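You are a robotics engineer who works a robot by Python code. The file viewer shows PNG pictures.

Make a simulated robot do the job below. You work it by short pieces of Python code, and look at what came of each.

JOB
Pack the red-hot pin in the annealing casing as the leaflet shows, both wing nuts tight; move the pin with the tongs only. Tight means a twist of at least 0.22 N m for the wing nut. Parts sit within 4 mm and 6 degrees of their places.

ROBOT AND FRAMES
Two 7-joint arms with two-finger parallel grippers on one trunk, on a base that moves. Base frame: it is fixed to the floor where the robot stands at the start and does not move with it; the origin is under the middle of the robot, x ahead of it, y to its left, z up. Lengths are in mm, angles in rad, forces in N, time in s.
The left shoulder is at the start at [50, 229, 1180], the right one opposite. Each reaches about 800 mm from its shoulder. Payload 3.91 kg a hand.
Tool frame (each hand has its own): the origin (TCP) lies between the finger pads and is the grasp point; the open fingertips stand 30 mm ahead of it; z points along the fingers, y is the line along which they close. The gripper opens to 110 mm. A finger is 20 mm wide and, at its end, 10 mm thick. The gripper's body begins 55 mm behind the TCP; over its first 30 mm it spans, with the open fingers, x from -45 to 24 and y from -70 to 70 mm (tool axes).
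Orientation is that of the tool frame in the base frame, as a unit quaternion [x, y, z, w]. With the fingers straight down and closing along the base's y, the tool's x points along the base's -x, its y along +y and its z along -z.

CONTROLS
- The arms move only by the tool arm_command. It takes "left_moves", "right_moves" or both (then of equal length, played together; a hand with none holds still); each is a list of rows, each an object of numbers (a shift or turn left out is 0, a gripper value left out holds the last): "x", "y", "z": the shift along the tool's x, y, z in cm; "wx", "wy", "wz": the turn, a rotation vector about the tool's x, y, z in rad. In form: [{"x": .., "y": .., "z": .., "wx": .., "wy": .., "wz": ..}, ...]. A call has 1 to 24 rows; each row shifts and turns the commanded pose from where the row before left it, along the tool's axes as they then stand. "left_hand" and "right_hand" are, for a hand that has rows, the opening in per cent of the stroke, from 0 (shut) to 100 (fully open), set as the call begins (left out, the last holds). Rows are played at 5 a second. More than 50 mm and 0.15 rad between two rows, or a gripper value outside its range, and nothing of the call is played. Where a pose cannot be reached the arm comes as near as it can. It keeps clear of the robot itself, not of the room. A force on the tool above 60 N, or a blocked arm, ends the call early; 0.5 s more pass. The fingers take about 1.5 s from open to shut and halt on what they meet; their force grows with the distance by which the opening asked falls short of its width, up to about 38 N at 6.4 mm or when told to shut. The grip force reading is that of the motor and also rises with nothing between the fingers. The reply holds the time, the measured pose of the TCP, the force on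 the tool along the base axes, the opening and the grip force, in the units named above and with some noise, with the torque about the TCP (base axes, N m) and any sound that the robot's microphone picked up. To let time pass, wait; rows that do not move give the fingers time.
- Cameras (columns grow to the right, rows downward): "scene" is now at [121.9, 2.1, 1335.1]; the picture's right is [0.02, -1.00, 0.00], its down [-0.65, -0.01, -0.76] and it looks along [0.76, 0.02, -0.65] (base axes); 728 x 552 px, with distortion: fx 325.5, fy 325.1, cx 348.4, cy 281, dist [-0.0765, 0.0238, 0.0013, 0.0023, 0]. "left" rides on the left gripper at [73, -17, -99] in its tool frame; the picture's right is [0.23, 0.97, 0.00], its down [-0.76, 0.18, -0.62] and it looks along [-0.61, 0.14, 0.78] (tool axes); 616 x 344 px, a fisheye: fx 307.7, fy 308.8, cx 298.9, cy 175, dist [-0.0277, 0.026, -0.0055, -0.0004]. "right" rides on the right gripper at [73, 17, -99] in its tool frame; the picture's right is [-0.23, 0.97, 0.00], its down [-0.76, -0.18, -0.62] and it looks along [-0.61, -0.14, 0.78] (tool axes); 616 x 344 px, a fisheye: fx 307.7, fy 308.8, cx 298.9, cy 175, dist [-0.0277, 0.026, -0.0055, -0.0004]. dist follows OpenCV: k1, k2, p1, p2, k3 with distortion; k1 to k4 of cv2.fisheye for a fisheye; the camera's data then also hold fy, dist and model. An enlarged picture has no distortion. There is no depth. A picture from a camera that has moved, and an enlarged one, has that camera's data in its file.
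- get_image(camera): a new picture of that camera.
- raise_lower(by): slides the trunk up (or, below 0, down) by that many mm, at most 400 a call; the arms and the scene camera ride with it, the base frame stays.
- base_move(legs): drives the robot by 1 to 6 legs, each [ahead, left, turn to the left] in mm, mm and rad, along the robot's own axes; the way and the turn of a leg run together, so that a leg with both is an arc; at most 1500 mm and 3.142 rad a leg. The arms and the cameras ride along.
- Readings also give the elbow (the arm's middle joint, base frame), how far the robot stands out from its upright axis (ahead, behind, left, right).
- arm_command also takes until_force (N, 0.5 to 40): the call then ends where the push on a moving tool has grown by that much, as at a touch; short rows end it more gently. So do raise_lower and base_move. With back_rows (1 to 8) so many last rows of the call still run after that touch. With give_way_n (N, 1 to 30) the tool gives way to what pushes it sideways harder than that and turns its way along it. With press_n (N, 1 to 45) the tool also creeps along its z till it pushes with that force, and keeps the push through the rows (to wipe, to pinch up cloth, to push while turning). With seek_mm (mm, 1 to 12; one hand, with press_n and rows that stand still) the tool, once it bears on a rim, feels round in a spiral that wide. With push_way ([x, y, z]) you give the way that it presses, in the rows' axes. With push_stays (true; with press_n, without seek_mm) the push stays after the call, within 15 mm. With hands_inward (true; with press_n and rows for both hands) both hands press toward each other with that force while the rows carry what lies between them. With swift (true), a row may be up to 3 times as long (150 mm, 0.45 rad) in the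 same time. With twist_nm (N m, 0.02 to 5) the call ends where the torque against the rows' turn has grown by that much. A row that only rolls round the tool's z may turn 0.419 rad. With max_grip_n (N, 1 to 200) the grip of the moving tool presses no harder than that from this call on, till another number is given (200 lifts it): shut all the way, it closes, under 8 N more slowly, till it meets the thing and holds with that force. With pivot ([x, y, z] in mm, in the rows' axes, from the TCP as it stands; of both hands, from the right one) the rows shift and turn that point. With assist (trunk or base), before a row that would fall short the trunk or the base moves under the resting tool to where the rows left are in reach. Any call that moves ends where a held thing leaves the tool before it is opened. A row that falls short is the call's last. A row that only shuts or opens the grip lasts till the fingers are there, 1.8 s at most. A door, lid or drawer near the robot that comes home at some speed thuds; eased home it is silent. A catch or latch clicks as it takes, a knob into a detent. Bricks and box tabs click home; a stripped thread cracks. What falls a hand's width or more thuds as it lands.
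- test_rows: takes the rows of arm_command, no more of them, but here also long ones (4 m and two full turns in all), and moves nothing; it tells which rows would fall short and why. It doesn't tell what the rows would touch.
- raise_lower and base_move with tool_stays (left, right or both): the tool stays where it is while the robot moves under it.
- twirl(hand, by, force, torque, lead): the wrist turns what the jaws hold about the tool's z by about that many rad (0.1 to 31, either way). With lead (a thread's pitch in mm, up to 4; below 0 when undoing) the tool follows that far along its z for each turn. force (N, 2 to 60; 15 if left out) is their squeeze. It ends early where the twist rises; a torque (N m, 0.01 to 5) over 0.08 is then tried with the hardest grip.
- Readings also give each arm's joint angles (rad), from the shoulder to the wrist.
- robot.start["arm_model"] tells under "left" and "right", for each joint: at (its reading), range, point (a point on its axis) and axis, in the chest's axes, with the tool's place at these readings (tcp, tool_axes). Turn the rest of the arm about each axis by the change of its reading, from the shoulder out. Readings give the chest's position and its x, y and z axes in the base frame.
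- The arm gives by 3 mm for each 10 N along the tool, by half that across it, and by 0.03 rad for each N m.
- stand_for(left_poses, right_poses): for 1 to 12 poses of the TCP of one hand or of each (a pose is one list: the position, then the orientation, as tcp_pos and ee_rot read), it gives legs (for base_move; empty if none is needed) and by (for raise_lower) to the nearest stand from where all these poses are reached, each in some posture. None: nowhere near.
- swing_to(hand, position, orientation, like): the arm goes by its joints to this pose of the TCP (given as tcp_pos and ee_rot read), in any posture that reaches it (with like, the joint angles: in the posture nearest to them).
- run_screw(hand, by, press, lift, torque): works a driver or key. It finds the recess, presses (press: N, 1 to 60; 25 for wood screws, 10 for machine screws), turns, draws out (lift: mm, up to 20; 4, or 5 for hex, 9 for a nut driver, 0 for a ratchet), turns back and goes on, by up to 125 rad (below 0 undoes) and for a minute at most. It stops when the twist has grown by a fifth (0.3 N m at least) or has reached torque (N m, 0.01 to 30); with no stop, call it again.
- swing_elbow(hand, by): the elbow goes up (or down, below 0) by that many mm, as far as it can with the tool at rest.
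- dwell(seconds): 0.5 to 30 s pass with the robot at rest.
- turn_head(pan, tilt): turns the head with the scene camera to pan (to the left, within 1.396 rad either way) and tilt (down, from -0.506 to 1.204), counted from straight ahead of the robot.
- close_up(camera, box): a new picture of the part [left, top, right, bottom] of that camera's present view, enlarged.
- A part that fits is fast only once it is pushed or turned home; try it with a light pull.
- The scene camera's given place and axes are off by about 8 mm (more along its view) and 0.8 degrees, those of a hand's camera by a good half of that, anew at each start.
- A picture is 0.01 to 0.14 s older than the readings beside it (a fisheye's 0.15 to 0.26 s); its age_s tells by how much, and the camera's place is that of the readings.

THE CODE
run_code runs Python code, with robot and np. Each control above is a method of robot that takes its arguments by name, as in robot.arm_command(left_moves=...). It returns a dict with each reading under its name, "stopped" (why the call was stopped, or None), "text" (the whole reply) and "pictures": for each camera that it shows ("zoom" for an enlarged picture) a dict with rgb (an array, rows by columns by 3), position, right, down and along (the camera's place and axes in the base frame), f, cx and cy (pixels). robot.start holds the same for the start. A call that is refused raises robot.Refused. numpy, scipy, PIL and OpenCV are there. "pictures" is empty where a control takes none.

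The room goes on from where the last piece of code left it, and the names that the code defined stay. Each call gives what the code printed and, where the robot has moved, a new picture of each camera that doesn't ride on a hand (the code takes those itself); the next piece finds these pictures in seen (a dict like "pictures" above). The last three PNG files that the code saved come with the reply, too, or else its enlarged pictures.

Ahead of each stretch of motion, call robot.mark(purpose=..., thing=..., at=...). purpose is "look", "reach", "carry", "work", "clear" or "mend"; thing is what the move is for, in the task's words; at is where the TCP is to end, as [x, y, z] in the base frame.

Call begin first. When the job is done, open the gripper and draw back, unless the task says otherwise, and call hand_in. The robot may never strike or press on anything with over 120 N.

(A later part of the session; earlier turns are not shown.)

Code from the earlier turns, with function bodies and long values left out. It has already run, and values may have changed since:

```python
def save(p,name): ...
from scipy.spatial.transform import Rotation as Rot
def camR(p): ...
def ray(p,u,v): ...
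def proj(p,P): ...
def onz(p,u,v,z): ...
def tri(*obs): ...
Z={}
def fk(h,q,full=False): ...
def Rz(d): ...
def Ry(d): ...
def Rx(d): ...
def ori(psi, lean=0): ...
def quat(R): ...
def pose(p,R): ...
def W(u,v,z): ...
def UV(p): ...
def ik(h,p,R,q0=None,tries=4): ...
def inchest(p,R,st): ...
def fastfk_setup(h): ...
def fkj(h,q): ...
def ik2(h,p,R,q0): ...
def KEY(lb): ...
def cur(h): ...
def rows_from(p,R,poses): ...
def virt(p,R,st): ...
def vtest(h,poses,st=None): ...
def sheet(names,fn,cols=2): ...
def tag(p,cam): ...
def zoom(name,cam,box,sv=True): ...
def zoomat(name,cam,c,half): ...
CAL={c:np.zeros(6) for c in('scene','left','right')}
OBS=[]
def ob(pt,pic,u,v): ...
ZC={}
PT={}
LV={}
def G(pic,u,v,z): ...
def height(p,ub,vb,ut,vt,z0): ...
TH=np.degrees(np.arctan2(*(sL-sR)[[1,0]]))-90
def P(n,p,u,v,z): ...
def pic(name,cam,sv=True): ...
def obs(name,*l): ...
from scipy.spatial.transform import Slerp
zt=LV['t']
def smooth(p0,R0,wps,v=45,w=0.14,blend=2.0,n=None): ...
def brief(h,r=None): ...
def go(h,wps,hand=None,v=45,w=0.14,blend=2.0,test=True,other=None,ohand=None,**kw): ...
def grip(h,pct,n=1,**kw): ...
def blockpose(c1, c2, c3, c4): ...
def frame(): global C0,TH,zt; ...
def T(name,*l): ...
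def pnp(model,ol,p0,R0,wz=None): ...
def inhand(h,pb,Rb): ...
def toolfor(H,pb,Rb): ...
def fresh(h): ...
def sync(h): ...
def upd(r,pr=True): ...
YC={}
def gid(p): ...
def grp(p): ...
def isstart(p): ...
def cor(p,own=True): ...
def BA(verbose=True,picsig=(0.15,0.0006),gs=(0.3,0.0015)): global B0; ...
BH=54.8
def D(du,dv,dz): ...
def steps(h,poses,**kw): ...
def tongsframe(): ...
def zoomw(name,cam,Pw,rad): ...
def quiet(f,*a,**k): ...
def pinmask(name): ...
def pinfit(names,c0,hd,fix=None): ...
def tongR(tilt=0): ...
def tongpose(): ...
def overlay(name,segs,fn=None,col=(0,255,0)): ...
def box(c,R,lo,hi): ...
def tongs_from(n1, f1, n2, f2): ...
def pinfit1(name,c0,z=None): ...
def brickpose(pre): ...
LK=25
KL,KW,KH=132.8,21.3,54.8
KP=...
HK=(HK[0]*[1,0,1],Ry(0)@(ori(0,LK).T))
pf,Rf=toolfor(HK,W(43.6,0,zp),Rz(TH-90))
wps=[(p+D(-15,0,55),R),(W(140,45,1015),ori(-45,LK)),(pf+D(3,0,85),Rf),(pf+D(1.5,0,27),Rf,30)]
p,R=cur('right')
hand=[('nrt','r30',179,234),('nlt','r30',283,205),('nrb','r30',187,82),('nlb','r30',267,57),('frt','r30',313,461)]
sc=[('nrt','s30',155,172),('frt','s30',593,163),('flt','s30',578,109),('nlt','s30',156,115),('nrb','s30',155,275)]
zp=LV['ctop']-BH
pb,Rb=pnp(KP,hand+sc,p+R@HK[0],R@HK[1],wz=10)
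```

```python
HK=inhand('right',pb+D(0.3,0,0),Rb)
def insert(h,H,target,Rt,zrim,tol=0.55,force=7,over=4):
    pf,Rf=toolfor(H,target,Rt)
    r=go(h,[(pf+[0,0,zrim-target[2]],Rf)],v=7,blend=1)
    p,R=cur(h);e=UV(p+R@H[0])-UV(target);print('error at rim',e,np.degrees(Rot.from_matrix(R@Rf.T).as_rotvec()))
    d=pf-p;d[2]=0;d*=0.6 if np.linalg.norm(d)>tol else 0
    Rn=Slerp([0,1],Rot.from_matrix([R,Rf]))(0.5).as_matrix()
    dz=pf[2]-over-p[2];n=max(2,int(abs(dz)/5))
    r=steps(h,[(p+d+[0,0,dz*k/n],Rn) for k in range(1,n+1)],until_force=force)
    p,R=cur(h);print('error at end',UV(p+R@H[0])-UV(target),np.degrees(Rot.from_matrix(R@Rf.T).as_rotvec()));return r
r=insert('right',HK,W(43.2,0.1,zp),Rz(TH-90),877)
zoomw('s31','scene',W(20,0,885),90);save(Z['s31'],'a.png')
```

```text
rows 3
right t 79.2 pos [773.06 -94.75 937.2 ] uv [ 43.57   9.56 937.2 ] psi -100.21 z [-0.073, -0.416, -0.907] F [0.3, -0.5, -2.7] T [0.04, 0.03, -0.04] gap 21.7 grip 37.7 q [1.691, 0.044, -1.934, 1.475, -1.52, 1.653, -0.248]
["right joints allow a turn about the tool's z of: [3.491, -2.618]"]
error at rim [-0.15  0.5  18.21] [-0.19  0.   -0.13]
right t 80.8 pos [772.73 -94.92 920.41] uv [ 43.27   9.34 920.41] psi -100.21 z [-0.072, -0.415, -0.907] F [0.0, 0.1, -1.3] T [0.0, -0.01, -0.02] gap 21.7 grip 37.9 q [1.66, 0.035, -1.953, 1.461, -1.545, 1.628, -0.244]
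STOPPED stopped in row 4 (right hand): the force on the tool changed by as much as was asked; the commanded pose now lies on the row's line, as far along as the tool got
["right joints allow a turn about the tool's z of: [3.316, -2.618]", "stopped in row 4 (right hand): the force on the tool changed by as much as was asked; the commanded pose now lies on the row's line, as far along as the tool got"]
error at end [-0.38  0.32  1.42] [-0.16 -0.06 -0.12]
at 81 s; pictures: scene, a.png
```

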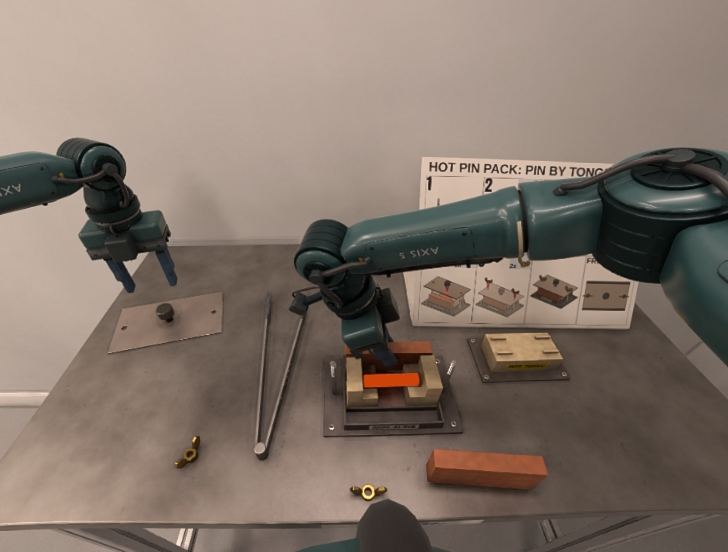

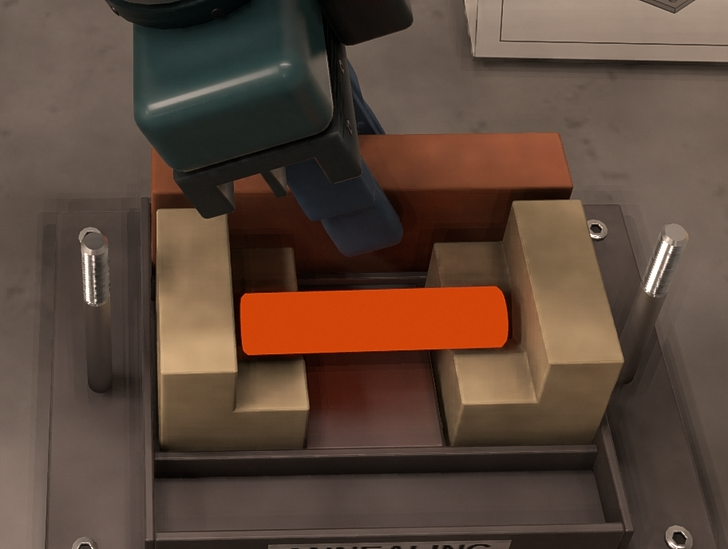

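```python
m1,h1,s1=brickpose('k1t');R1=ori(h1,LK);g1=m1+[0,0,-18]-30*R1[:,2]+Rz(h1)@[5,0,0]
p,R=cur('right')
Rq=ori(TH-90,LK);q=W(-43.6,9.5,919)
print(vtest('right',[(p+[0,0,70],R),(g1+[0,0,70],R1),(g1,R1),(g1+[0,0,40],R1),(q+[0,0,35],Rq),(q,Rq)]))
robot.mark(purpose='clear',thing='far side brick',at=list(map(float,p+[0,0,60])))
r=grip('right',26)
p,R=cur('right')
robot.mark(purpose='reach',thing='near side brick',at=list(map(float,g1)))
r=go('right',[(p+[0,0,72],R,30),(g1+[0,0,72],R1),(g1+[0,0,42],R1,30)])
pic('R32','right');zoom('r32','right',[130,0,470,240]);zoomw('s32','scene',W(20,0,885),90);save(Z['s32'],'a.png')
```

```text
every row is in reach
right t 81.4 pos [772.9  -95.01 920.5 ] uv [ 43.46   9.28 920.5 ] psi -100.21 z [-0.072, -0.415, -0.907] F [-0.3, -1.4, 0.4] T [0.01, 0.02, -0.01] gap 28.3 grip 0.0 q [1.66, 0.035, -1.953, 1.459, -1.545, 1.628, -0.244]
["right joints allow a turn about the tool's z of: [3.316, -2.618]"]
rows 10
right t 83.8 pos [ 592.15 -170.7   955.12] uv [-121.39  -96.66  955.12] psi -105.75 z [-0.114, -0.408, -0.906] F [0.6, 0.0, 0.0] T [-0.01, -0.02, 0.03] gap 28.3 grip 0.1 q [1.78, 0.436, -1.96, 2.288, -1.508, 1.644, 0.26]
["right joints allow a turn about the tool's z of: [2.793, -3.142]"]
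at 84 s; pictures: scene, R32.png, r32.png, a.png
```

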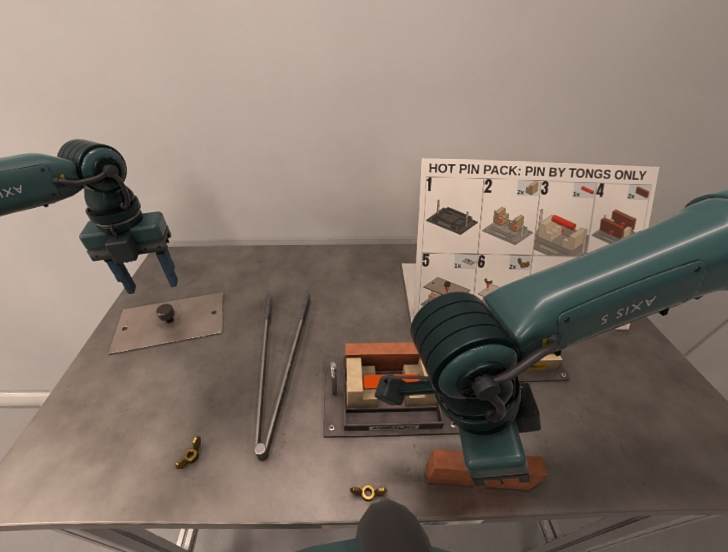

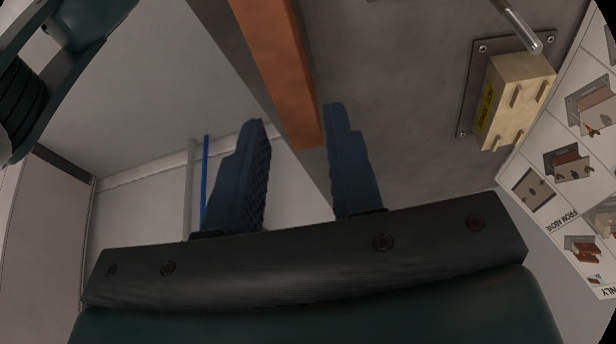

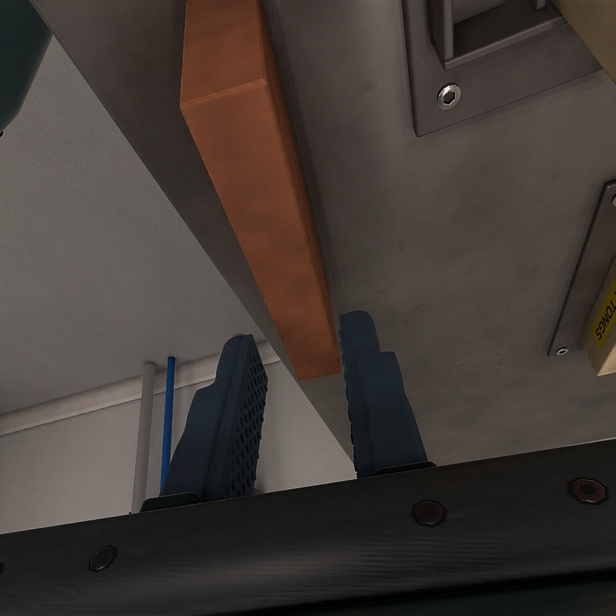

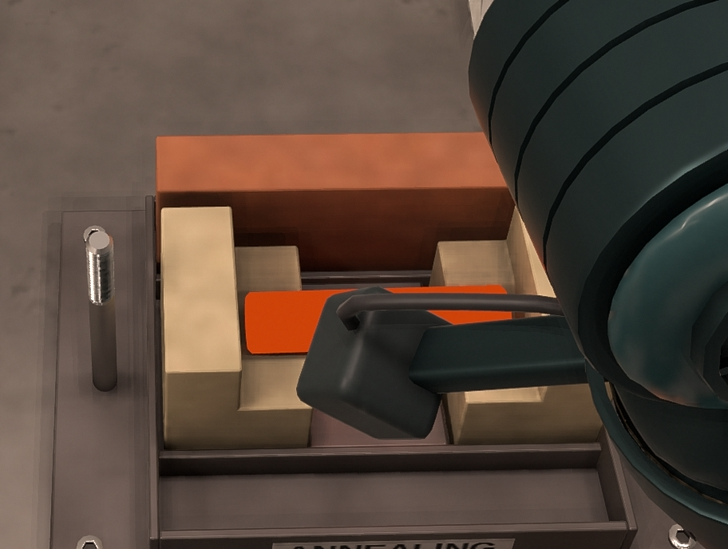

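```python
obs('k1t1',('r32',180,105));obs('k1t4',('r32',267,78));obs('k1t2',('r32',298,380));obs('k1t3',('r32',340,374));obs('scrNR',('r32',448,96));obs('hsNR',('r32',562,351))
quiet(BA,False);frame();zp=LV['ctop']-BH;print(CAL['right'][:3],zt,zp)
m1,h1,s1=brickpose('k1t');print(UV(m1),h1,s1);R1=ori(h1,LK);g1=m1+[0,0,-18]-30*R1[:,2]+Rz(h1)@[5,0,0]
print('far brick',UV(G('s32',156,191,LV['ctop'])),UV(G('s32',157,137,LV['ctop'])),UV(G('s32',480,133,LV['ctop'])))
r=go('right',[(g1+[0,0,28],R1,12),(g1,R1)],v=20,blend=1.5,hand=36)
r=grip('right',0)
zoom('r33','right',[130,0,470,240]);
```

```text
C0 [728.33 -96.76   0.  ] -10.005075051183823 screws [ -0.31   0.11 857.54] [ -0.1   84.28 934.91]
[ 0.35  2.16 -5.63] 851.1747054334709 856.9381854798028
[-123.73 -103.76  905.76] -106.41829727297517 [132.45  21.4 ]
far brick [ 33.31  67.34 911.74] [ 54.33  66.69 911.74] [ 54.06 -38.67 911.74]
rows 4
right t 85.1 pos [ 588.5  -169.64  917.18] uv [-125.05  -96.06  917.18] psi -106.25 z [-0.118, -0.407, -0.906] F [0.0, -0.4, 0.3] T [0.02, 0.01, 0.01] gap 39.8 grip 0.1 q [1.696, 0.414, -2.033, 2.26, -1.62, 1.6, 0.293]
["right joints allow a turn about the tool's z of: [2.618, -3.142]"]
right t 85.8 pos [ 588.8  -169.65  917.21] uv [-124.75  -96.02  917.21] psi -106.26 z [-0.116, -0.408, -0.906] F [-0.2, -0.5, 0.2] T [0.02, -0.08, -0.01] gap 21.5 grip 37.7 q [1.696, 0.414, -2.033, 2.26, -1.621, 1.6, 0.295]
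["right joints allow a turn about the tool's z of: [2.618, -3.142]"]
at 86 s; pictures: scene, r33.png
```

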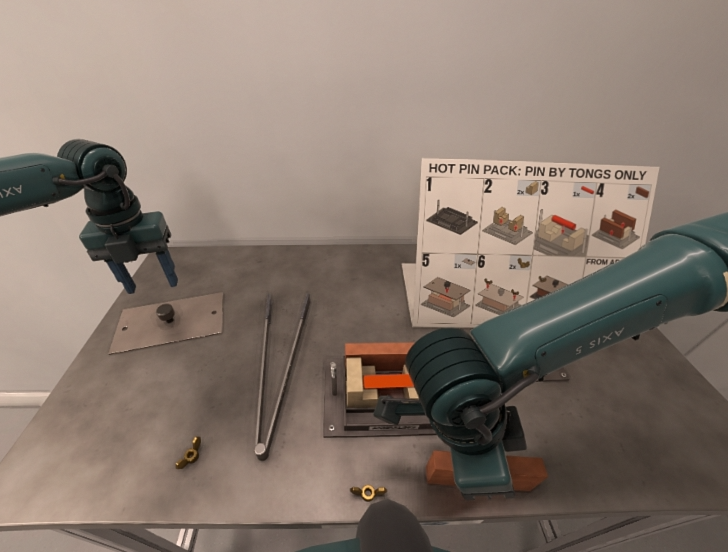

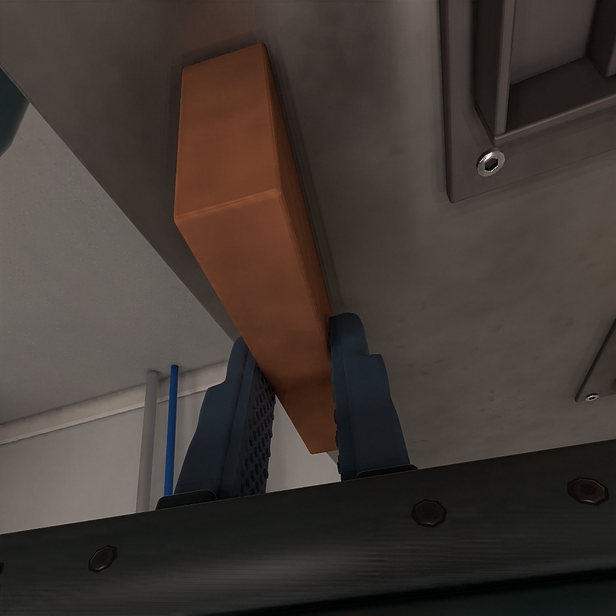

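```python
hand1=lambda n:[('nrt',n,174,219),('nlt',n,281,188),('nrb',n,183,68),('nlb',n,263,42),('frt',n,311,454)]
pb,Rb=pnp(KP,hand1('r33'),m1-[0,0,KH],Rz(h1),wz=300);print(UV(G('r33',490,162,LV['scr'])),UV(PT['scrNR']))
HK=inhand('right',pb,Rb);print(HK)
pf,Rf=toolfor(HK,W(-43.8,0.1,zp),Rz(TH-90));print(UV(pf))
robot.mark(purpose='carry',thing='near side brick',at=list(map(float,pf)))
p,R=cur('right')
r=go('right',[(p+[0,0,42],R),(pf+D(-22,0,38),Rf),(pf+D(-1.5,0,28),Rf,15)],v=35)
p,R=cur('right');print(UV(p+R@HK[0]))
zoom('r34','right',[130,0,470,240]);zoomw('s34','scene',W(-35,0,895),95);save(Z['s34'],'a.png');zoomw('r34c','right',PT['studL'],20);save(Z['r34c'],'b.png')
```

```text
pnp [ 586.5  -176.54  853.21] [-125.82 -103.2   853.21] ypr [-106.2    -0.01   -0.01] res [0.16 0.33 0.14 0.33 0.09]
[-54.46 -89.17 857.55] [-54.22 -88.2  857.52]
(array([20.55, -0.48, 61.04]), array([[-0.91,  0.  , -0.42],
       [ 0.  ,  1.  ,  0.  ],
       [ 0.42,  0.  , -0.91]]))
[-43.52   7.35 920.94]
rows 8
right t 87.9 pos [686.82 -82.21 946.41] uv [-43.41   7.12 946.41] psi -100.22 z [-0.075, -0.415, -0.907] F [-0.3, -0.3, -2.6] T [0.02, 0.0, 0.02] gap 21.5 grip 37.7 q [1.71, 0.105, -1.897, 1.824, -1.491, 1.672, 0.037]
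["right joints allow a turn about the tool's z of: [2.967, -2.967]"]
[-43.93   0.01 882.4 ]
at 88 s; pictures: scene, r34.png, a.png, b.png
```

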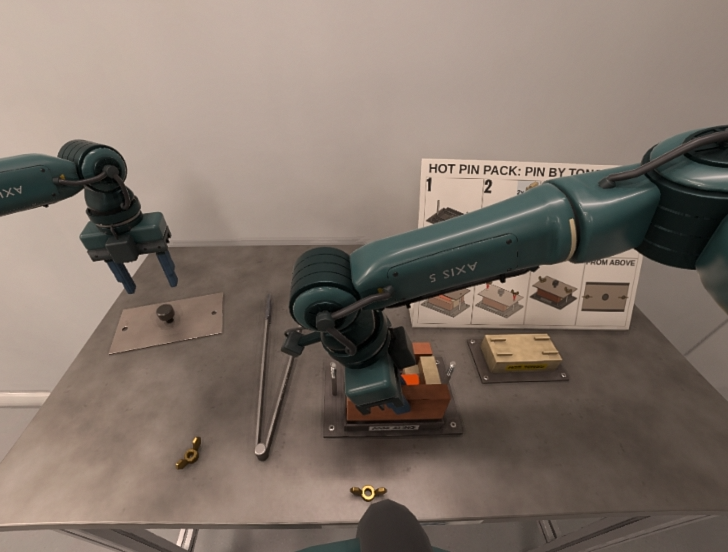

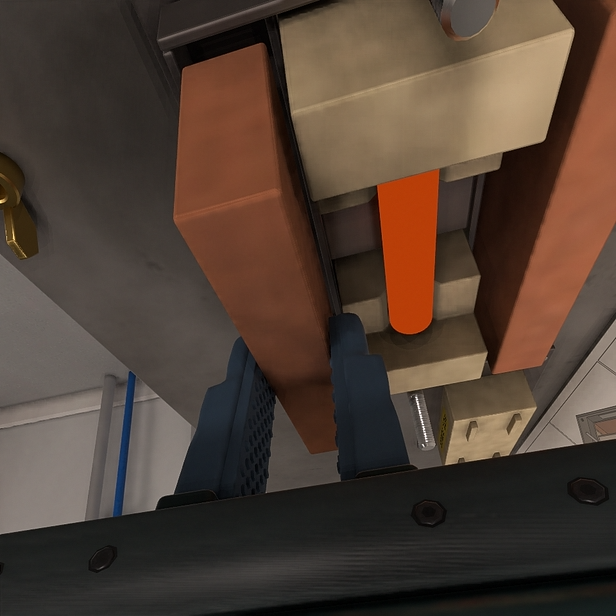

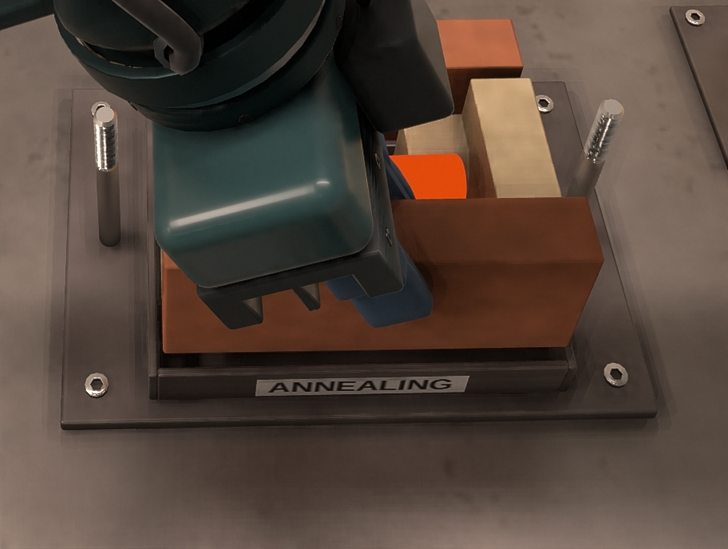

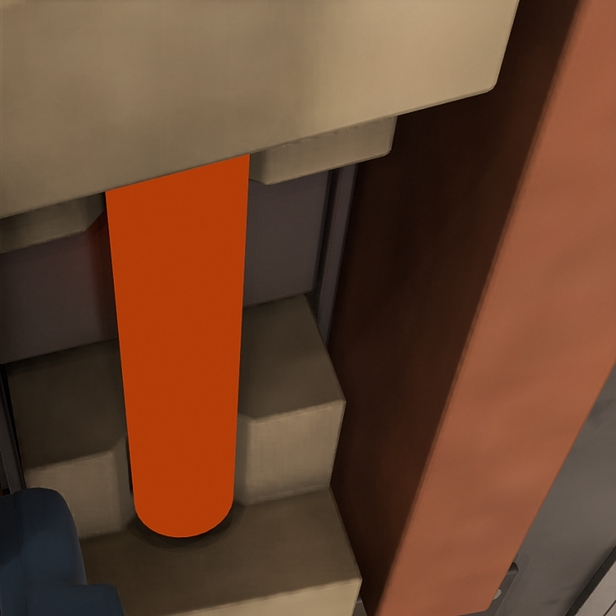

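```python
obs('cA1',('r34',292,110));obs('cA2',('r34',313,200));obs('cA4n',('r34',574,30));obs('studR',('r34',427,447),('s34',613,107));obs('studL',('r34',468,12),('s34',105,117));obs('scrNL',('s34',96,384));obs('scrNR',('s34',616,374))
obs('hj_nrb',('r34',183,68),('s34',163,351));obs('hj_frt',('r34',311,454),('s34',604,260))
quiet(BA,False);frame();zp=LV['ctop']-BH;print(CAL['right'][:3],zt,zp,UV(PT['hj_nrb']),UV(PT['hj_frt']))
sc=[('nrb','s34',163,351),('frb','s34',568,346),('frt','s34',604,260),('flt','s34',587,197)]
pnp(KP,hand1('r34'),p+R@HK[0],R@HK[1],wz=100);pnp(KP,sc,p+R@HK[0],R@HK[1],wz=100)
pb,Rb=pnp(KP,hand1('r34')+sc,p+R@HK[0],R@HK[1],wz=10)
for n,u,v in[('wall NL out',148,371),('wall NR out',577,366),('near wall inner',360,361),('near wall outer',360,369)]:print(n,UV(G('s34',u,v,zp+16.5)))
print(UV(G('r34',159,39,zp+16.5)))
```

```text
C0 [728.19 -96.69   0.  ] -10.005908679620859 screws [ -0.23   0.15 857.68] [ -0.12  84.26 934.95]
[ 0.5   2.32 -5.51] 851.1831885693201 857.0776414748826 [-53.96  66.29 880.87] [-54.03 -66.93 935.77]
pnp [685.51 -88.95 881.35] [-43.38   0.21 881.35] ypr [-100.08    0.14   -0.27] res [0.24 0.26 0.12 0.31 0.03]
pnp [684.95 -89.41 881.44] [-43.84  -0.35 881.44] ypr [-100.29    0.1    -0.25] res [0.02 0.17 0.21 0.03]
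pnp [685.03 -89.4  880.92] [-43.77  -0.32 880.92] ypr [-100.25    0.06   -0.55] res [0.3  0.24 0.34 0.41 0.24 0.2  0.21 0.13 0.31]
wall NL out [-56.98  71.04 873.58]
wall NR out [-58.13 -70.53 873.58]
near wall inner [-55.06   0.93 873.58]
near wall outer [-57.7    1.27 873.58]
[-58.64  70.64 873.58]
at 88 s; pictures: none, as the robot has not moved
```

```python
HK=inhand('right',pb,Rb@Rx(0.3))
r=insert('right',HK,W(-43.6,0.1,zp),Rz(TH-90),877)
zoomw('s35','scene',W(-35,0,885),95);save(Z['s35'],'a.png')
zoomw('s35n','scene',PT['nut2'],35);zoomw('s35m','scene',PT['nut1'],35);zoomw('r35n','right',PT['nut2']+[0,0,5],30);sheet(['s35n','s35m','r35n'],'b.png')
```

```text
rows 2
right t 88.6 pos [686.68 -81.54 943.72] uv [-43.51   7.71 943.72] psi -100.12 z [-0.076, -0.416, -0.906] F [-0.3, 0.7, -2.9] T [0.0, 0.02, 0.05] gap 21.5 grip 38.1 q [1.705, 0.101, -1.902, 1.817, -1.496, 1.669, 0.037]
["right joints allow a turn about the tool's z of: [2.967, -2.967]"]
error at rim [-0.52  0.11 21.17] [ 0.03  0.34 -0.15]
right t 90.4 pos [687.58 -82.15 923.24] uv [-42.52   7.26 923.24] psi -99.88 z [-0.068, -0.414, -0.908] F [-0.3, 0.7, -1.7] T [0.01, 0.04, -0.08] gap 21.5 grip 38.0 q [1.67, 0.093, -1.936, 1.808, -1.541, 1.639, 0.044]
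STOPPED stopped in row 5 (right hand): the force on the tool changed by as much as was asked; the commanded pose now lies on the row's line, as far along as the tool got
["right joints allow a turn about the tool's z of: [2.967, -2.967]", "stopped in row 5 (right hand): the force on the tool changed by as much as was asked; the commanded pose now lies on the row's line, as far along as the tool got"]
error at end [ 0.89 -0.11  0.66] [ 0.16 -0.03  0.09]
b.png cell 728 616
at 90 s; pictures: scene, a.png, b.png
```

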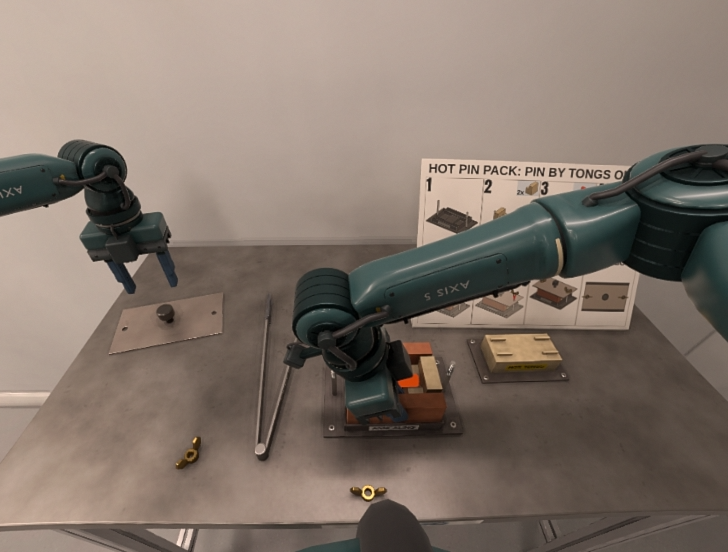

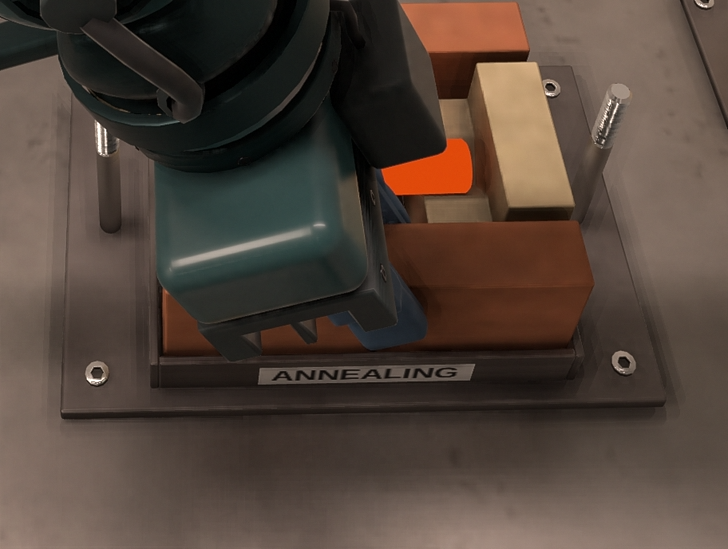

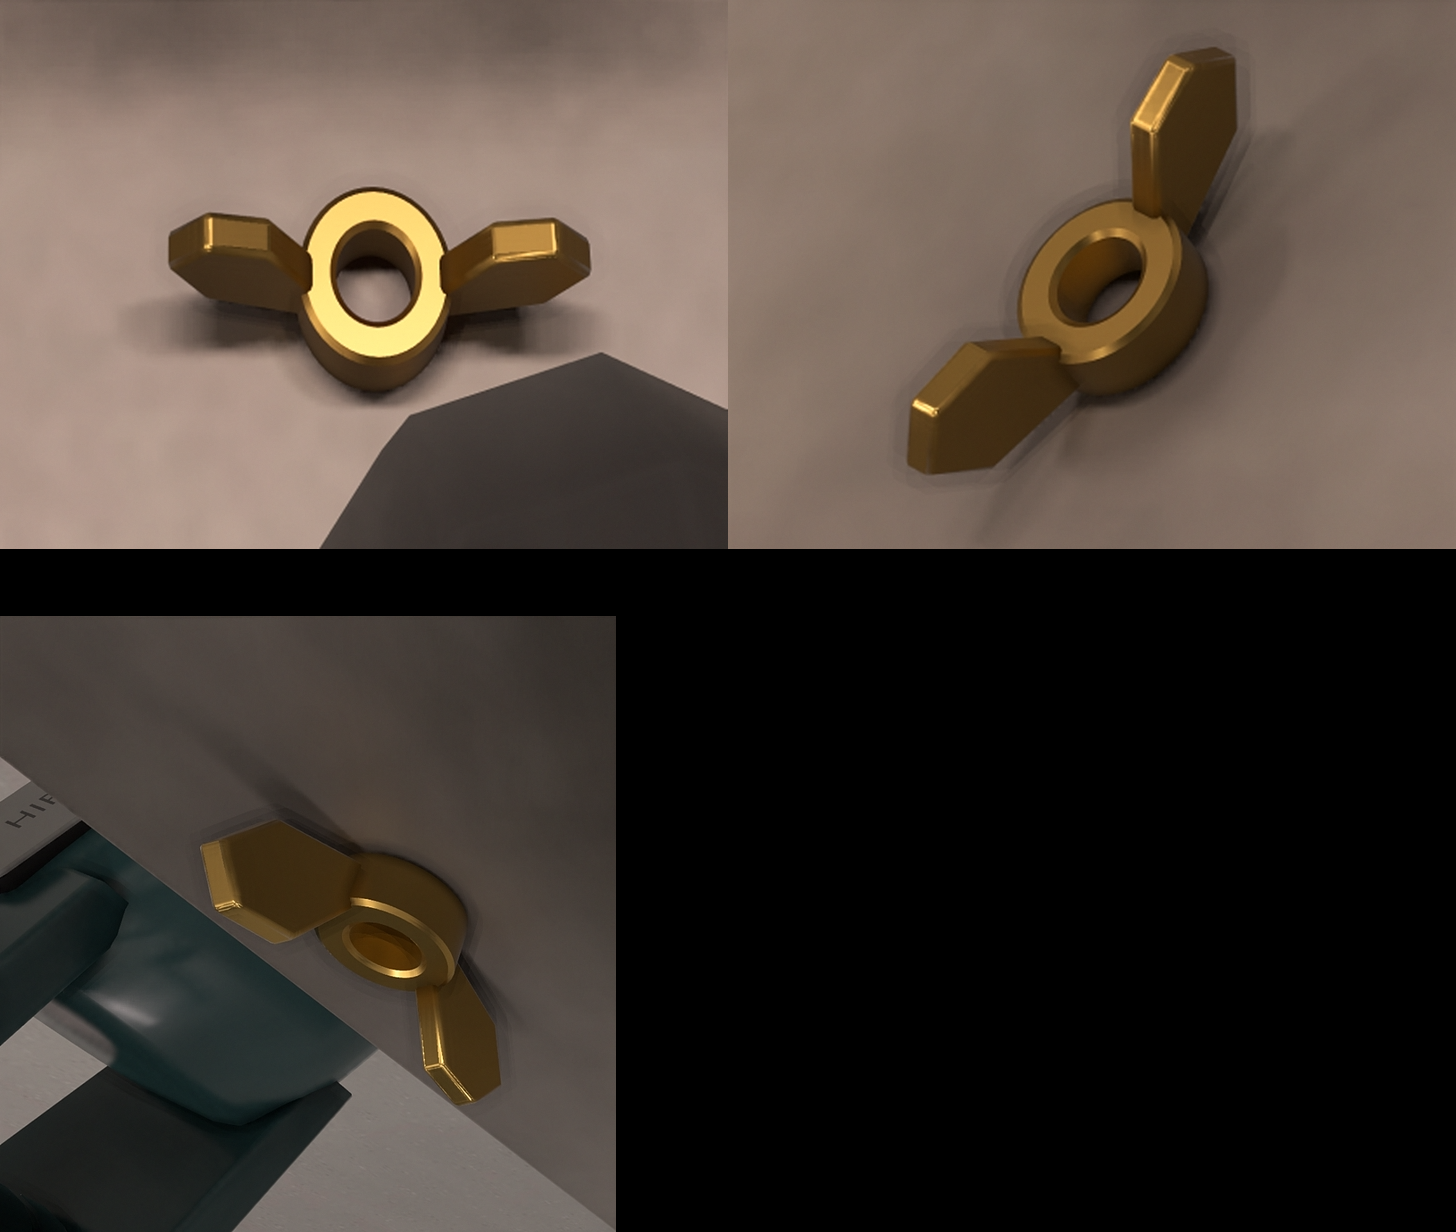

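```python
c=T('hub top',('s35n',376,273),('r35n',384,333))
for n,a,b in[('L top outer',(209,232),(229,290)),('R top outer',(554,237),(434,450)),('L outermost',(169,250),(210,227)),('R top inner',(495,242),(428,400)),('L top inner',(268,234),(284,325)),('R outermost',(591,257),(468,487))]:
    q=T(n,('s35n',*a),('r35n',*b));print('    r',np.linalg.norm((q-c)[:2]).round(1),'h',(q[2]-zt).round(1))
print('hub dia',np.linalg.norm(G('s35n',303,273,c[2])-G('s35n',449,273,c[2])),'hole',np.linalg.norm(G('s35n',335,273,c[2])-G('s35n',417,273,c[2])),'wing t',np.linalg.norm(G('s35n',240,214,zt+21)-G('s35n',240,250,zt+21)))
N2=c.copy();a=G('s35n',209,232,zt+21.5);b=G('s35n',554,237,zt+21.5);hN2=np.degrees(np.arctan2(*(a-b)[[1,0]]));print(UV((a+b)/2),hN2,np.linalg.norm(a-b))
N1=G('s35m',1098-728,278,c[2]);a=G('s35m',1179-728,58,zt+21.5);b=G('s35m',925-728,406,zt+21.5);hN1=np.degrees(np.arctan2(*(a-b)[[1,0]]));print(UV(N1),UV((a+b)/2),hN1,np.linalg.norm(a-b))
print('stud dia',np.linalg.norm(G('s35',100,215,863)-G('s35',120,215,863)))
a=G('l11_lidR',1085-728,366,LV['lid']);b=G('l11_lidR',1127-728,366,LV['lid']);print('lid hole',np.linalg.norm(a-b))
a=G('l11_lidR',0,341,884);b=G('l11_lidR',859-728,341,884);print('knob',np.linalg.norm(a-b),PT['knob'],PT['lidhL'],PT['lidhR'])
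```

```text
hub top        [-139.55   41.96  862.24] [0.05, 0.05]
L top outer    [-138.89   60.57  875.73] [0.05, 0.05]
    r 18.6 h 24.5
R top outer    [-140.71   25.54  872.72] [2.68, 2.68]
    r 16.5 h 21.5
L outermost    [-138.82   64.86  869.46] [0.01, 0.01]
    r 22.9 h 18.3
R top inner    [-139.1    30.81  866.93] [1.96, 1.96]
    r 11.2 h 15.7
L top inner    [-138.85   54.09  874.54] [0.15, 0.15]
    r 12.1 h 23.4
R outermost    [-141.9    20.02  873.71] [0.62, 0.62]
    r 22.1 h 22.5
hub dia 16.09481420933788 hole 9.039553106181996 wing t 3.3867054784076034
[-138.72   41.85  872.68] 78.07613471244346 37.407334445475016
[-92.83 280.16 862.24] [-91.28 281.82 872.68] -32.723311015532886 38.09038679509754
stud dia 7.185401840347747
lid hole 10.9088402367128
knob 28.570205711042764 [953.56 275.36 885.42] [947.22 359.15 853.39] [959.29 191.55 853.13]
at 90 s; pictures: none, as the robot has not moved
```

```python
RN2=ori(hN2-180);gN2=N2*[1,1,0]+[0,0,zt+31.5]
p,R=cur('right')
robot.mark(purpose='clear',thing='near side brick',at=list(map(float,p+[0,0,60])))
r=grip('right',26)
p,R=cur('right')
robot.mark(purpose='reach',thing='first wing nut',at=list(map(float,gN2)))
r=go('right',[(p+[0,0,48],R,30),(gN2+[0,0,80],RN2),(gN2+[0,0,45],RN2,30)])
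pic('R36','right');zoomw('r36','right',N2,32);save(Z['r36'],'a.png')
```

```text
right t 91.3 pos [687.68 -82.25 923.24] uv [-42.4    7.18 923.24] psi -99.89 z [-0.068, -0.414, -0.908] F [-0.7, 0.3, 0.0] T [-0.01, 0.01, 0.02] gap 28.1 grip 0.0 q [1.67, 0.093, -1.936, 1.808, -1.541, 1.639, 0.044]
["right joints allow a turn about the tool's z of: [2.967, -2.967]"]
rows 8
right t 93.3 pos [595.98 -31.49 924.79] uv [-141.53   41.24  924.79] psi -101.89 z [0.001, -0.002, -1.0] F [-0.2, 0.3, -0.1] T [0.0, 0.01, -0.01] gap 28.1 grip 0.1 q [1.59, 0.244, -1.829, 2.232, -1.712, 1.363, 0.386]
["right joints allow a turn about the tool's z of: [2.618, -3.316]"]
at 93 s; pictures: scene, R36.png, a.png
```

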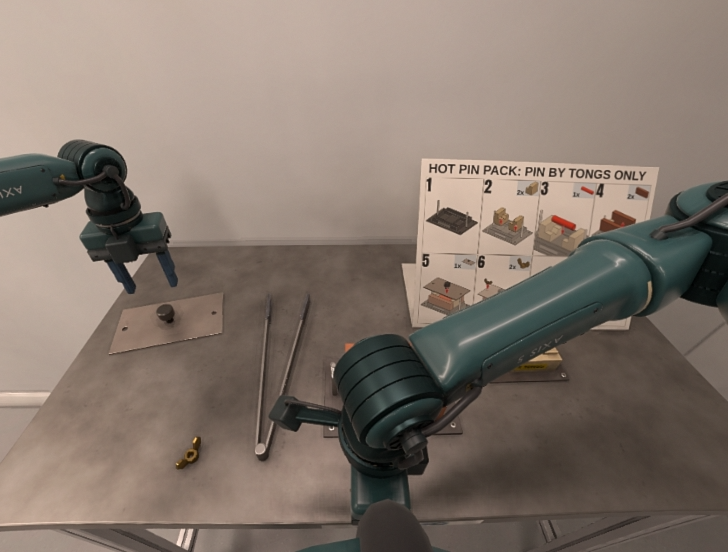

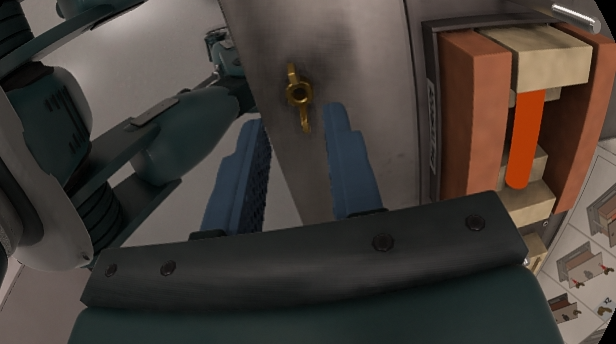

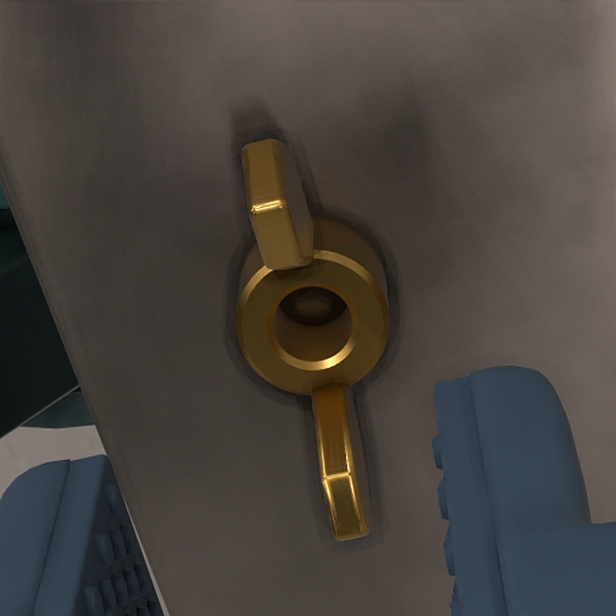

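```python
c2=T('hub',('s35n',376,273),('r35n',384,333),('r36',313,325));print(UV(G('r36',313,325,N2[2])),UV(G('r36',266,208,zt+24.5)),UV(G('r36',351,538,zt+24.5)))
N2=(c2+G('r36',313,325,N2[2]))/2;gN2=N2*[1,1,0]+[0,0,zt+31.5];print(UV(gN2))
r=go('right',[(gN2+[0,0,20],RN2),(gN2+[0,0,7],RN2)],v=18,blend=1.2)
p,R=cur('right');d=gN2-p;d[:2]*=0.6
r=steps('right',[(p+d*[1,1,.5],R),(p+d,R)],until_force=4)
zoomw('r37','right',N2,32);save(Z['r37'],'a.png');print(UV(cur('right')[0])-UV(gN2))
```

```text
hub            [-139.42   42.16  862.08] [0.2, 0.32, 0.48]
[-139.19   42.71  862.24] [-138.91   61.02  875.68] [-140.01   23.59  875.68]
[-139.31   42.44  882.68]
rows 4
right t 94.6 pos [599.89 -30.75 890.2 ] uv [-137.81   42.65  890.2 ] psi -101.89 z [0.001, -0.003, -1.0] F [0.7, -0.4, -0.2] T [0.02, -0.01, 0.02] gap 28.1 grip 0.0 q [1.525, 0.229, -1.901, 2.185, -1.808, 1.325, 0.379]
["right joints allow a turn about the tool's z of: [2.967, -3.316]"]
right t 95.4 pos [598.79 -28.71 882.4 ] uv [-139.24   44.46  882.4 ] psi -101.86 z [-0.002, -0.001, -1.0] F [-1.0, -0.2, -0.8] T [-0.03, 0.01, 0.0] gap 28.1 grip 0.2 q [1.511, 0.22, -1.915, 2.176, -1.827, 1.318, 0.386]
["right joints allow a turn about the tool's z of: [2.967, -3.491]"]
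[ 0.06  2.03 -0.28]
at 95 s; pictures: scene, a.png
```

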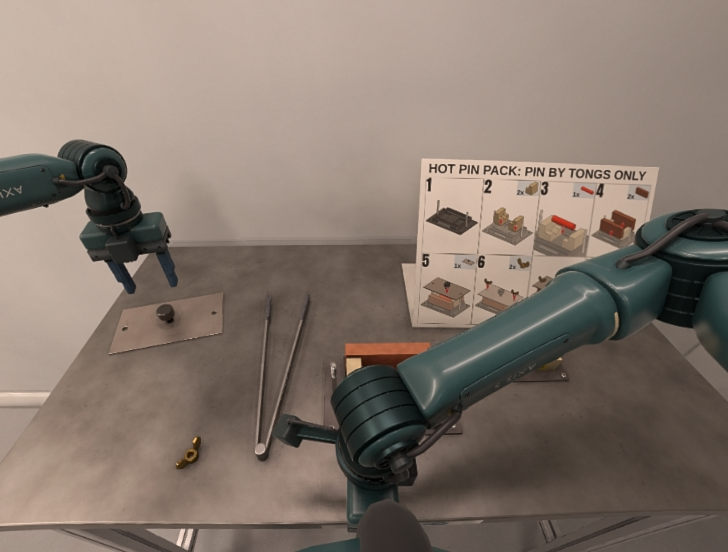

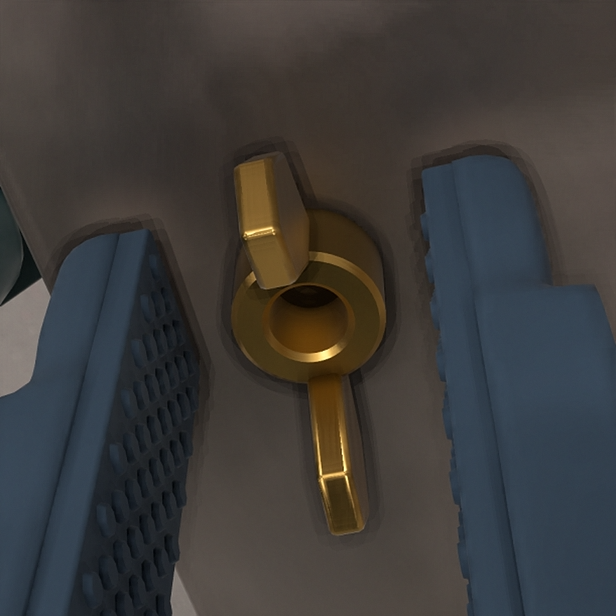

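```python
c3=G('r37',308,318,N2[2]);p,R=cur('right');print(UV(c3),R.T@(c3-p))
d=(c3-p)*[1,1,0]
r=steps('right',[(p+d*0.8,R)])
p,R=cur('right');print(R.T@(c3-p))
r=grip('right',0)
zoomw('r38','right',N2,32);save(Z['r38'],'a.png')
```

```text
[-139.31   42.81  862.16] [-1.64  0.02 20.24]
right t 95.9 pos [598.48 -29.46 884.74] uv [-139.42   43.67  884.74] psi -101.96 z [0.0, -0.004, -1.0] F [-0.3, -0.3, -0.2] T [-0.03, -0.02, 0.0] gap 28.1 grip 0.1 q [1.513, 0.225, -1.915, 2.182, -1.827, 1.319, 0.384]
["right joints allow a turn about the tool's z of: [2.967, -3.491]"]
[-0.78  0.12 22.58]
right t 96.7 pos [598.59 -29.56 884.84] uv [-139.29   43.59  884.84] psi -101.97 z [0.001, -0.004, -1.0] F [-0.3, -1.3, 0.7] T [0.0, -0.03, -0.04] gap 15.9 grip 38.4 q [1.513, 0.225, -1.915, 2.182, -1.827, 1.319, 0.384]
["right joints allow a turn about the tool's z of: [2.967, -3.491]"]
at 97 s; pictures: scene, a.png
```

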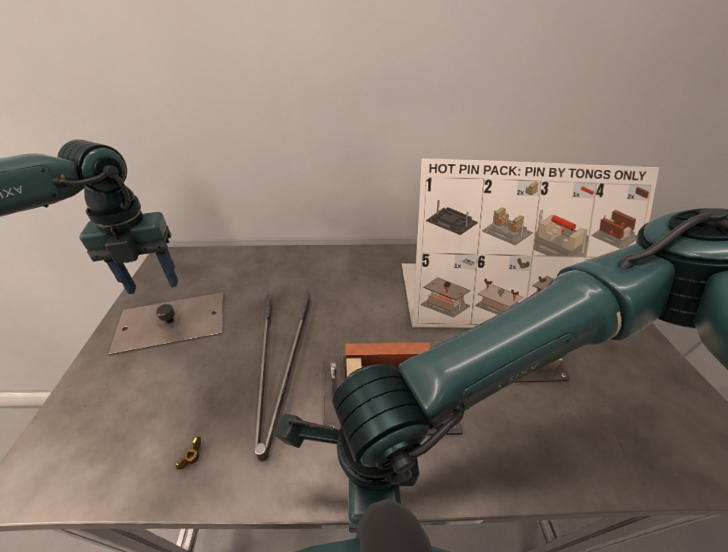

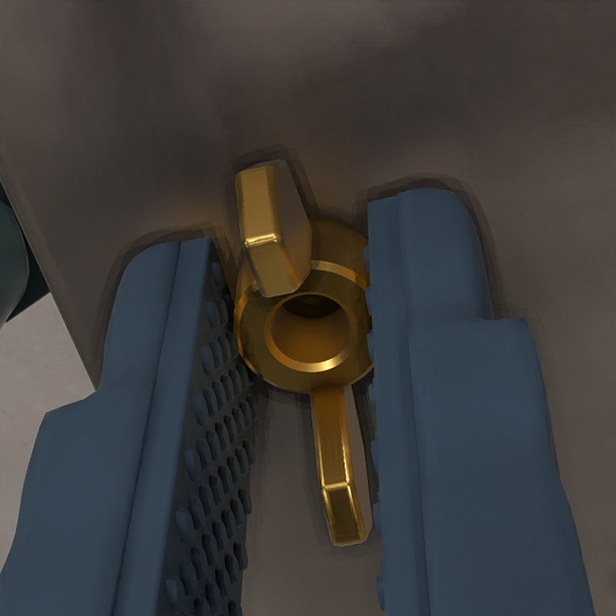

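```python
p,R=cur('right');c4=G('r38',310,327,N2[2]);HN=R.T@(c4-p)+[0,0,11];print('nut bottom in hand',HN)
dl=PT['lidhL']-PT['lidhR'];hL=np.degrees(np.arctan2(dl[1],dl[0]));cL=(PT['lidhL']+PT['lidhR']+PT['knob'])/3
gL=cL*[1,1,0]+[0,0,zt+41];RL=ori(hL+90);print(UV(gL),hL)
robot.mark(purpose='reach',thing='lid',at=list(map(float,gL)))
wr=[(p+[0,0,70],R),(W(-110,-60,1000),ori(-60)),(W(-40,-250,1020),ori(10))]
r=go('left',[(gL+[0,0,30],RL),(gL,RL)],other=wr,v=45)
zoomw('l39','left',cL,120);save(Z['l39'],'a.png');zoomw('s39','scene',W(0,0,890),110);save(Z['s39'],'b.png')
```

```text
nut bottom in hand [-1.75 -0.36 33.69]
[157.1  405.51 892.18] 94.11735448908048
rows 18
left t 100.7 pos [953.29 273.63 891.04] uv [157.33 403.8  891.04] psi -176.21 z [0.001, -0.001, -1.0] F [0.4, -0.7, 0.5] T [0.01, 0.01, -0.02] gap 60.8 grip 0.0 q [1.532, 0.939, -1.836, 1.346, -1.527, 1.274, 0.724]
["left joints allow a turn about the tool's z of: [3.665, -2.269]", "right joints allow a turn about the tool's z of: [5.585, -0.175]"]
right t 100.7 pos [ 641.67 -338.88 1015.38] uv [ -43.12 -253.54 1015.38] psi 10.03 z [0.001, 0.004, -1.0] F [0.5, 0.3, -0.3] T [0.0, -0.01, 0.01] gap 15.9 grip 37.8 q [1.756, 1.246, -1.688, 2.126, -1.489, 1.585, -2.691]
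at 101 s; pictures: scene, a.png, b.png
```

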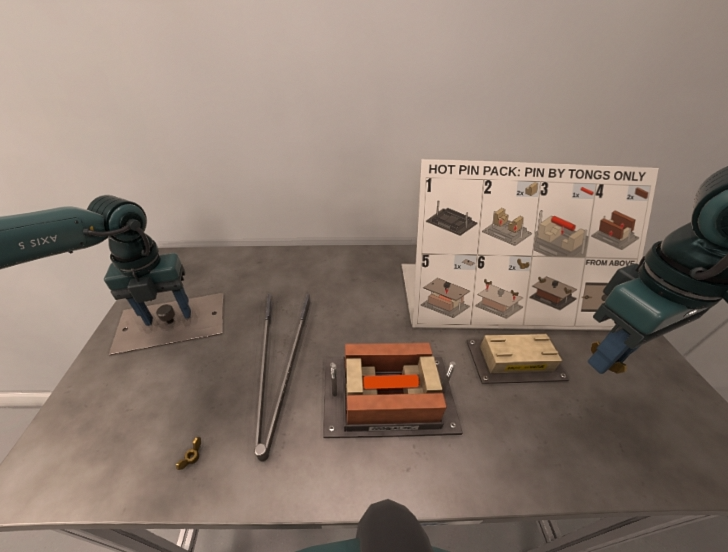

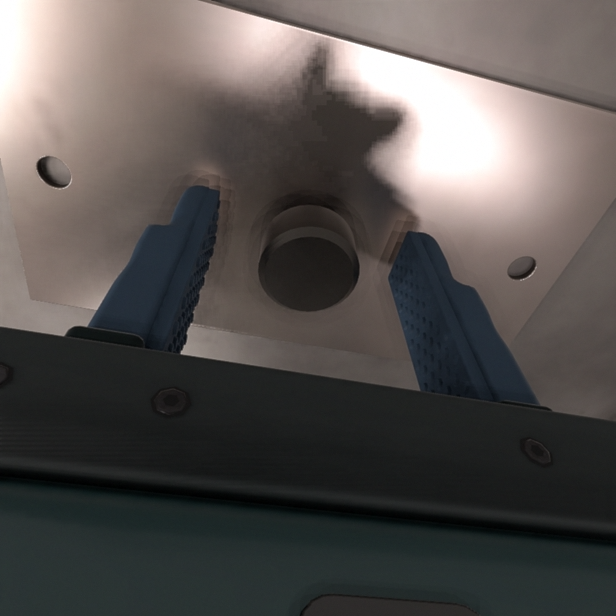

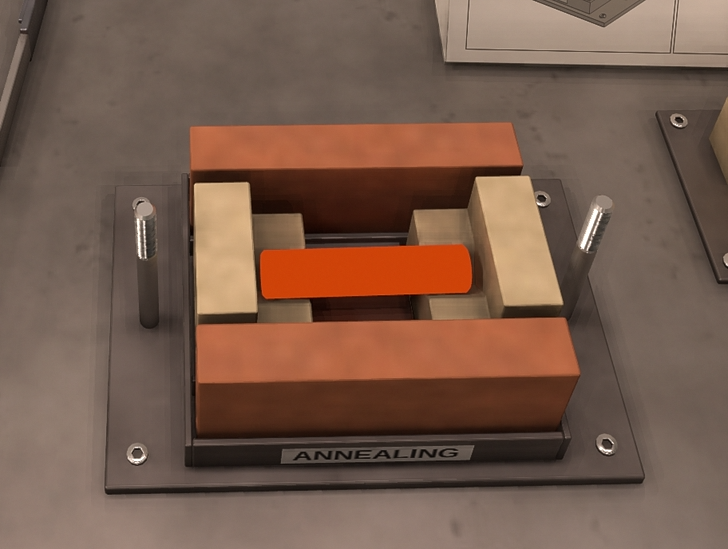

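```python
pinfit1('s39',W(0,0,891.2))
for n,u,v in[('near brick',196,383),('',580,375),('',567,318),('',197,324),('far brick',190,169),('',523,165),('',513,123),('',190,127),('blockL',197,314),('',250,182),('blockR',563,304),('',476,177)]:print(n,UV(G('s39',u,v,LV['ctop'])))
r=grip('left',0)
zoomw('l40a','left',PT['lidhL'],22);zoomw('l40b','left',PT['lidhR'],22);sheet(['l40a','l40b'],'a.png')
```

```text
pin1 [ -0.41   0.19 891.2 ] 90.87305383123037 rms 0.288654327250472 expected [  0.    0.  891.2]
near brick [-54.53  66.55 911.88]
 [-54.12 -66.54 911.88]
 [-32.78 -67.2  911.88]
 [-32.69  65.79 911.88]
far brick [ 33.62  67.32 911.88]
 [ 33.26 -65.61 911.88]
 [ 54.01 -65.96 911.88]
 [ 54.2   67.02 911.88]
blockL [-28.82  65.72 911.88]
 [ 27.09  43.8  911.88]
blockR [-27.29 -67.08 911.88]
 [ 27.9  -45.75 911.88]
left t 101.7 pos [953.55 274.81 891.08] uv [157.38 405.01 891.08] psi -175.66 z [0.003, 0.002, -1.0] F [0.9, 1.0, 0.8] T [0.01, 0.04, 0.02] gap 29.4 grip 37.9 q [1.532, 0.939, -1.836, 1.346, -1.527, 1.274, 0.733]
["left joints allow a turn about the tool's z of: [3.665, -2.269]"]
a.png cell 616 616
at 102 s; pictures: scene, a.png
```

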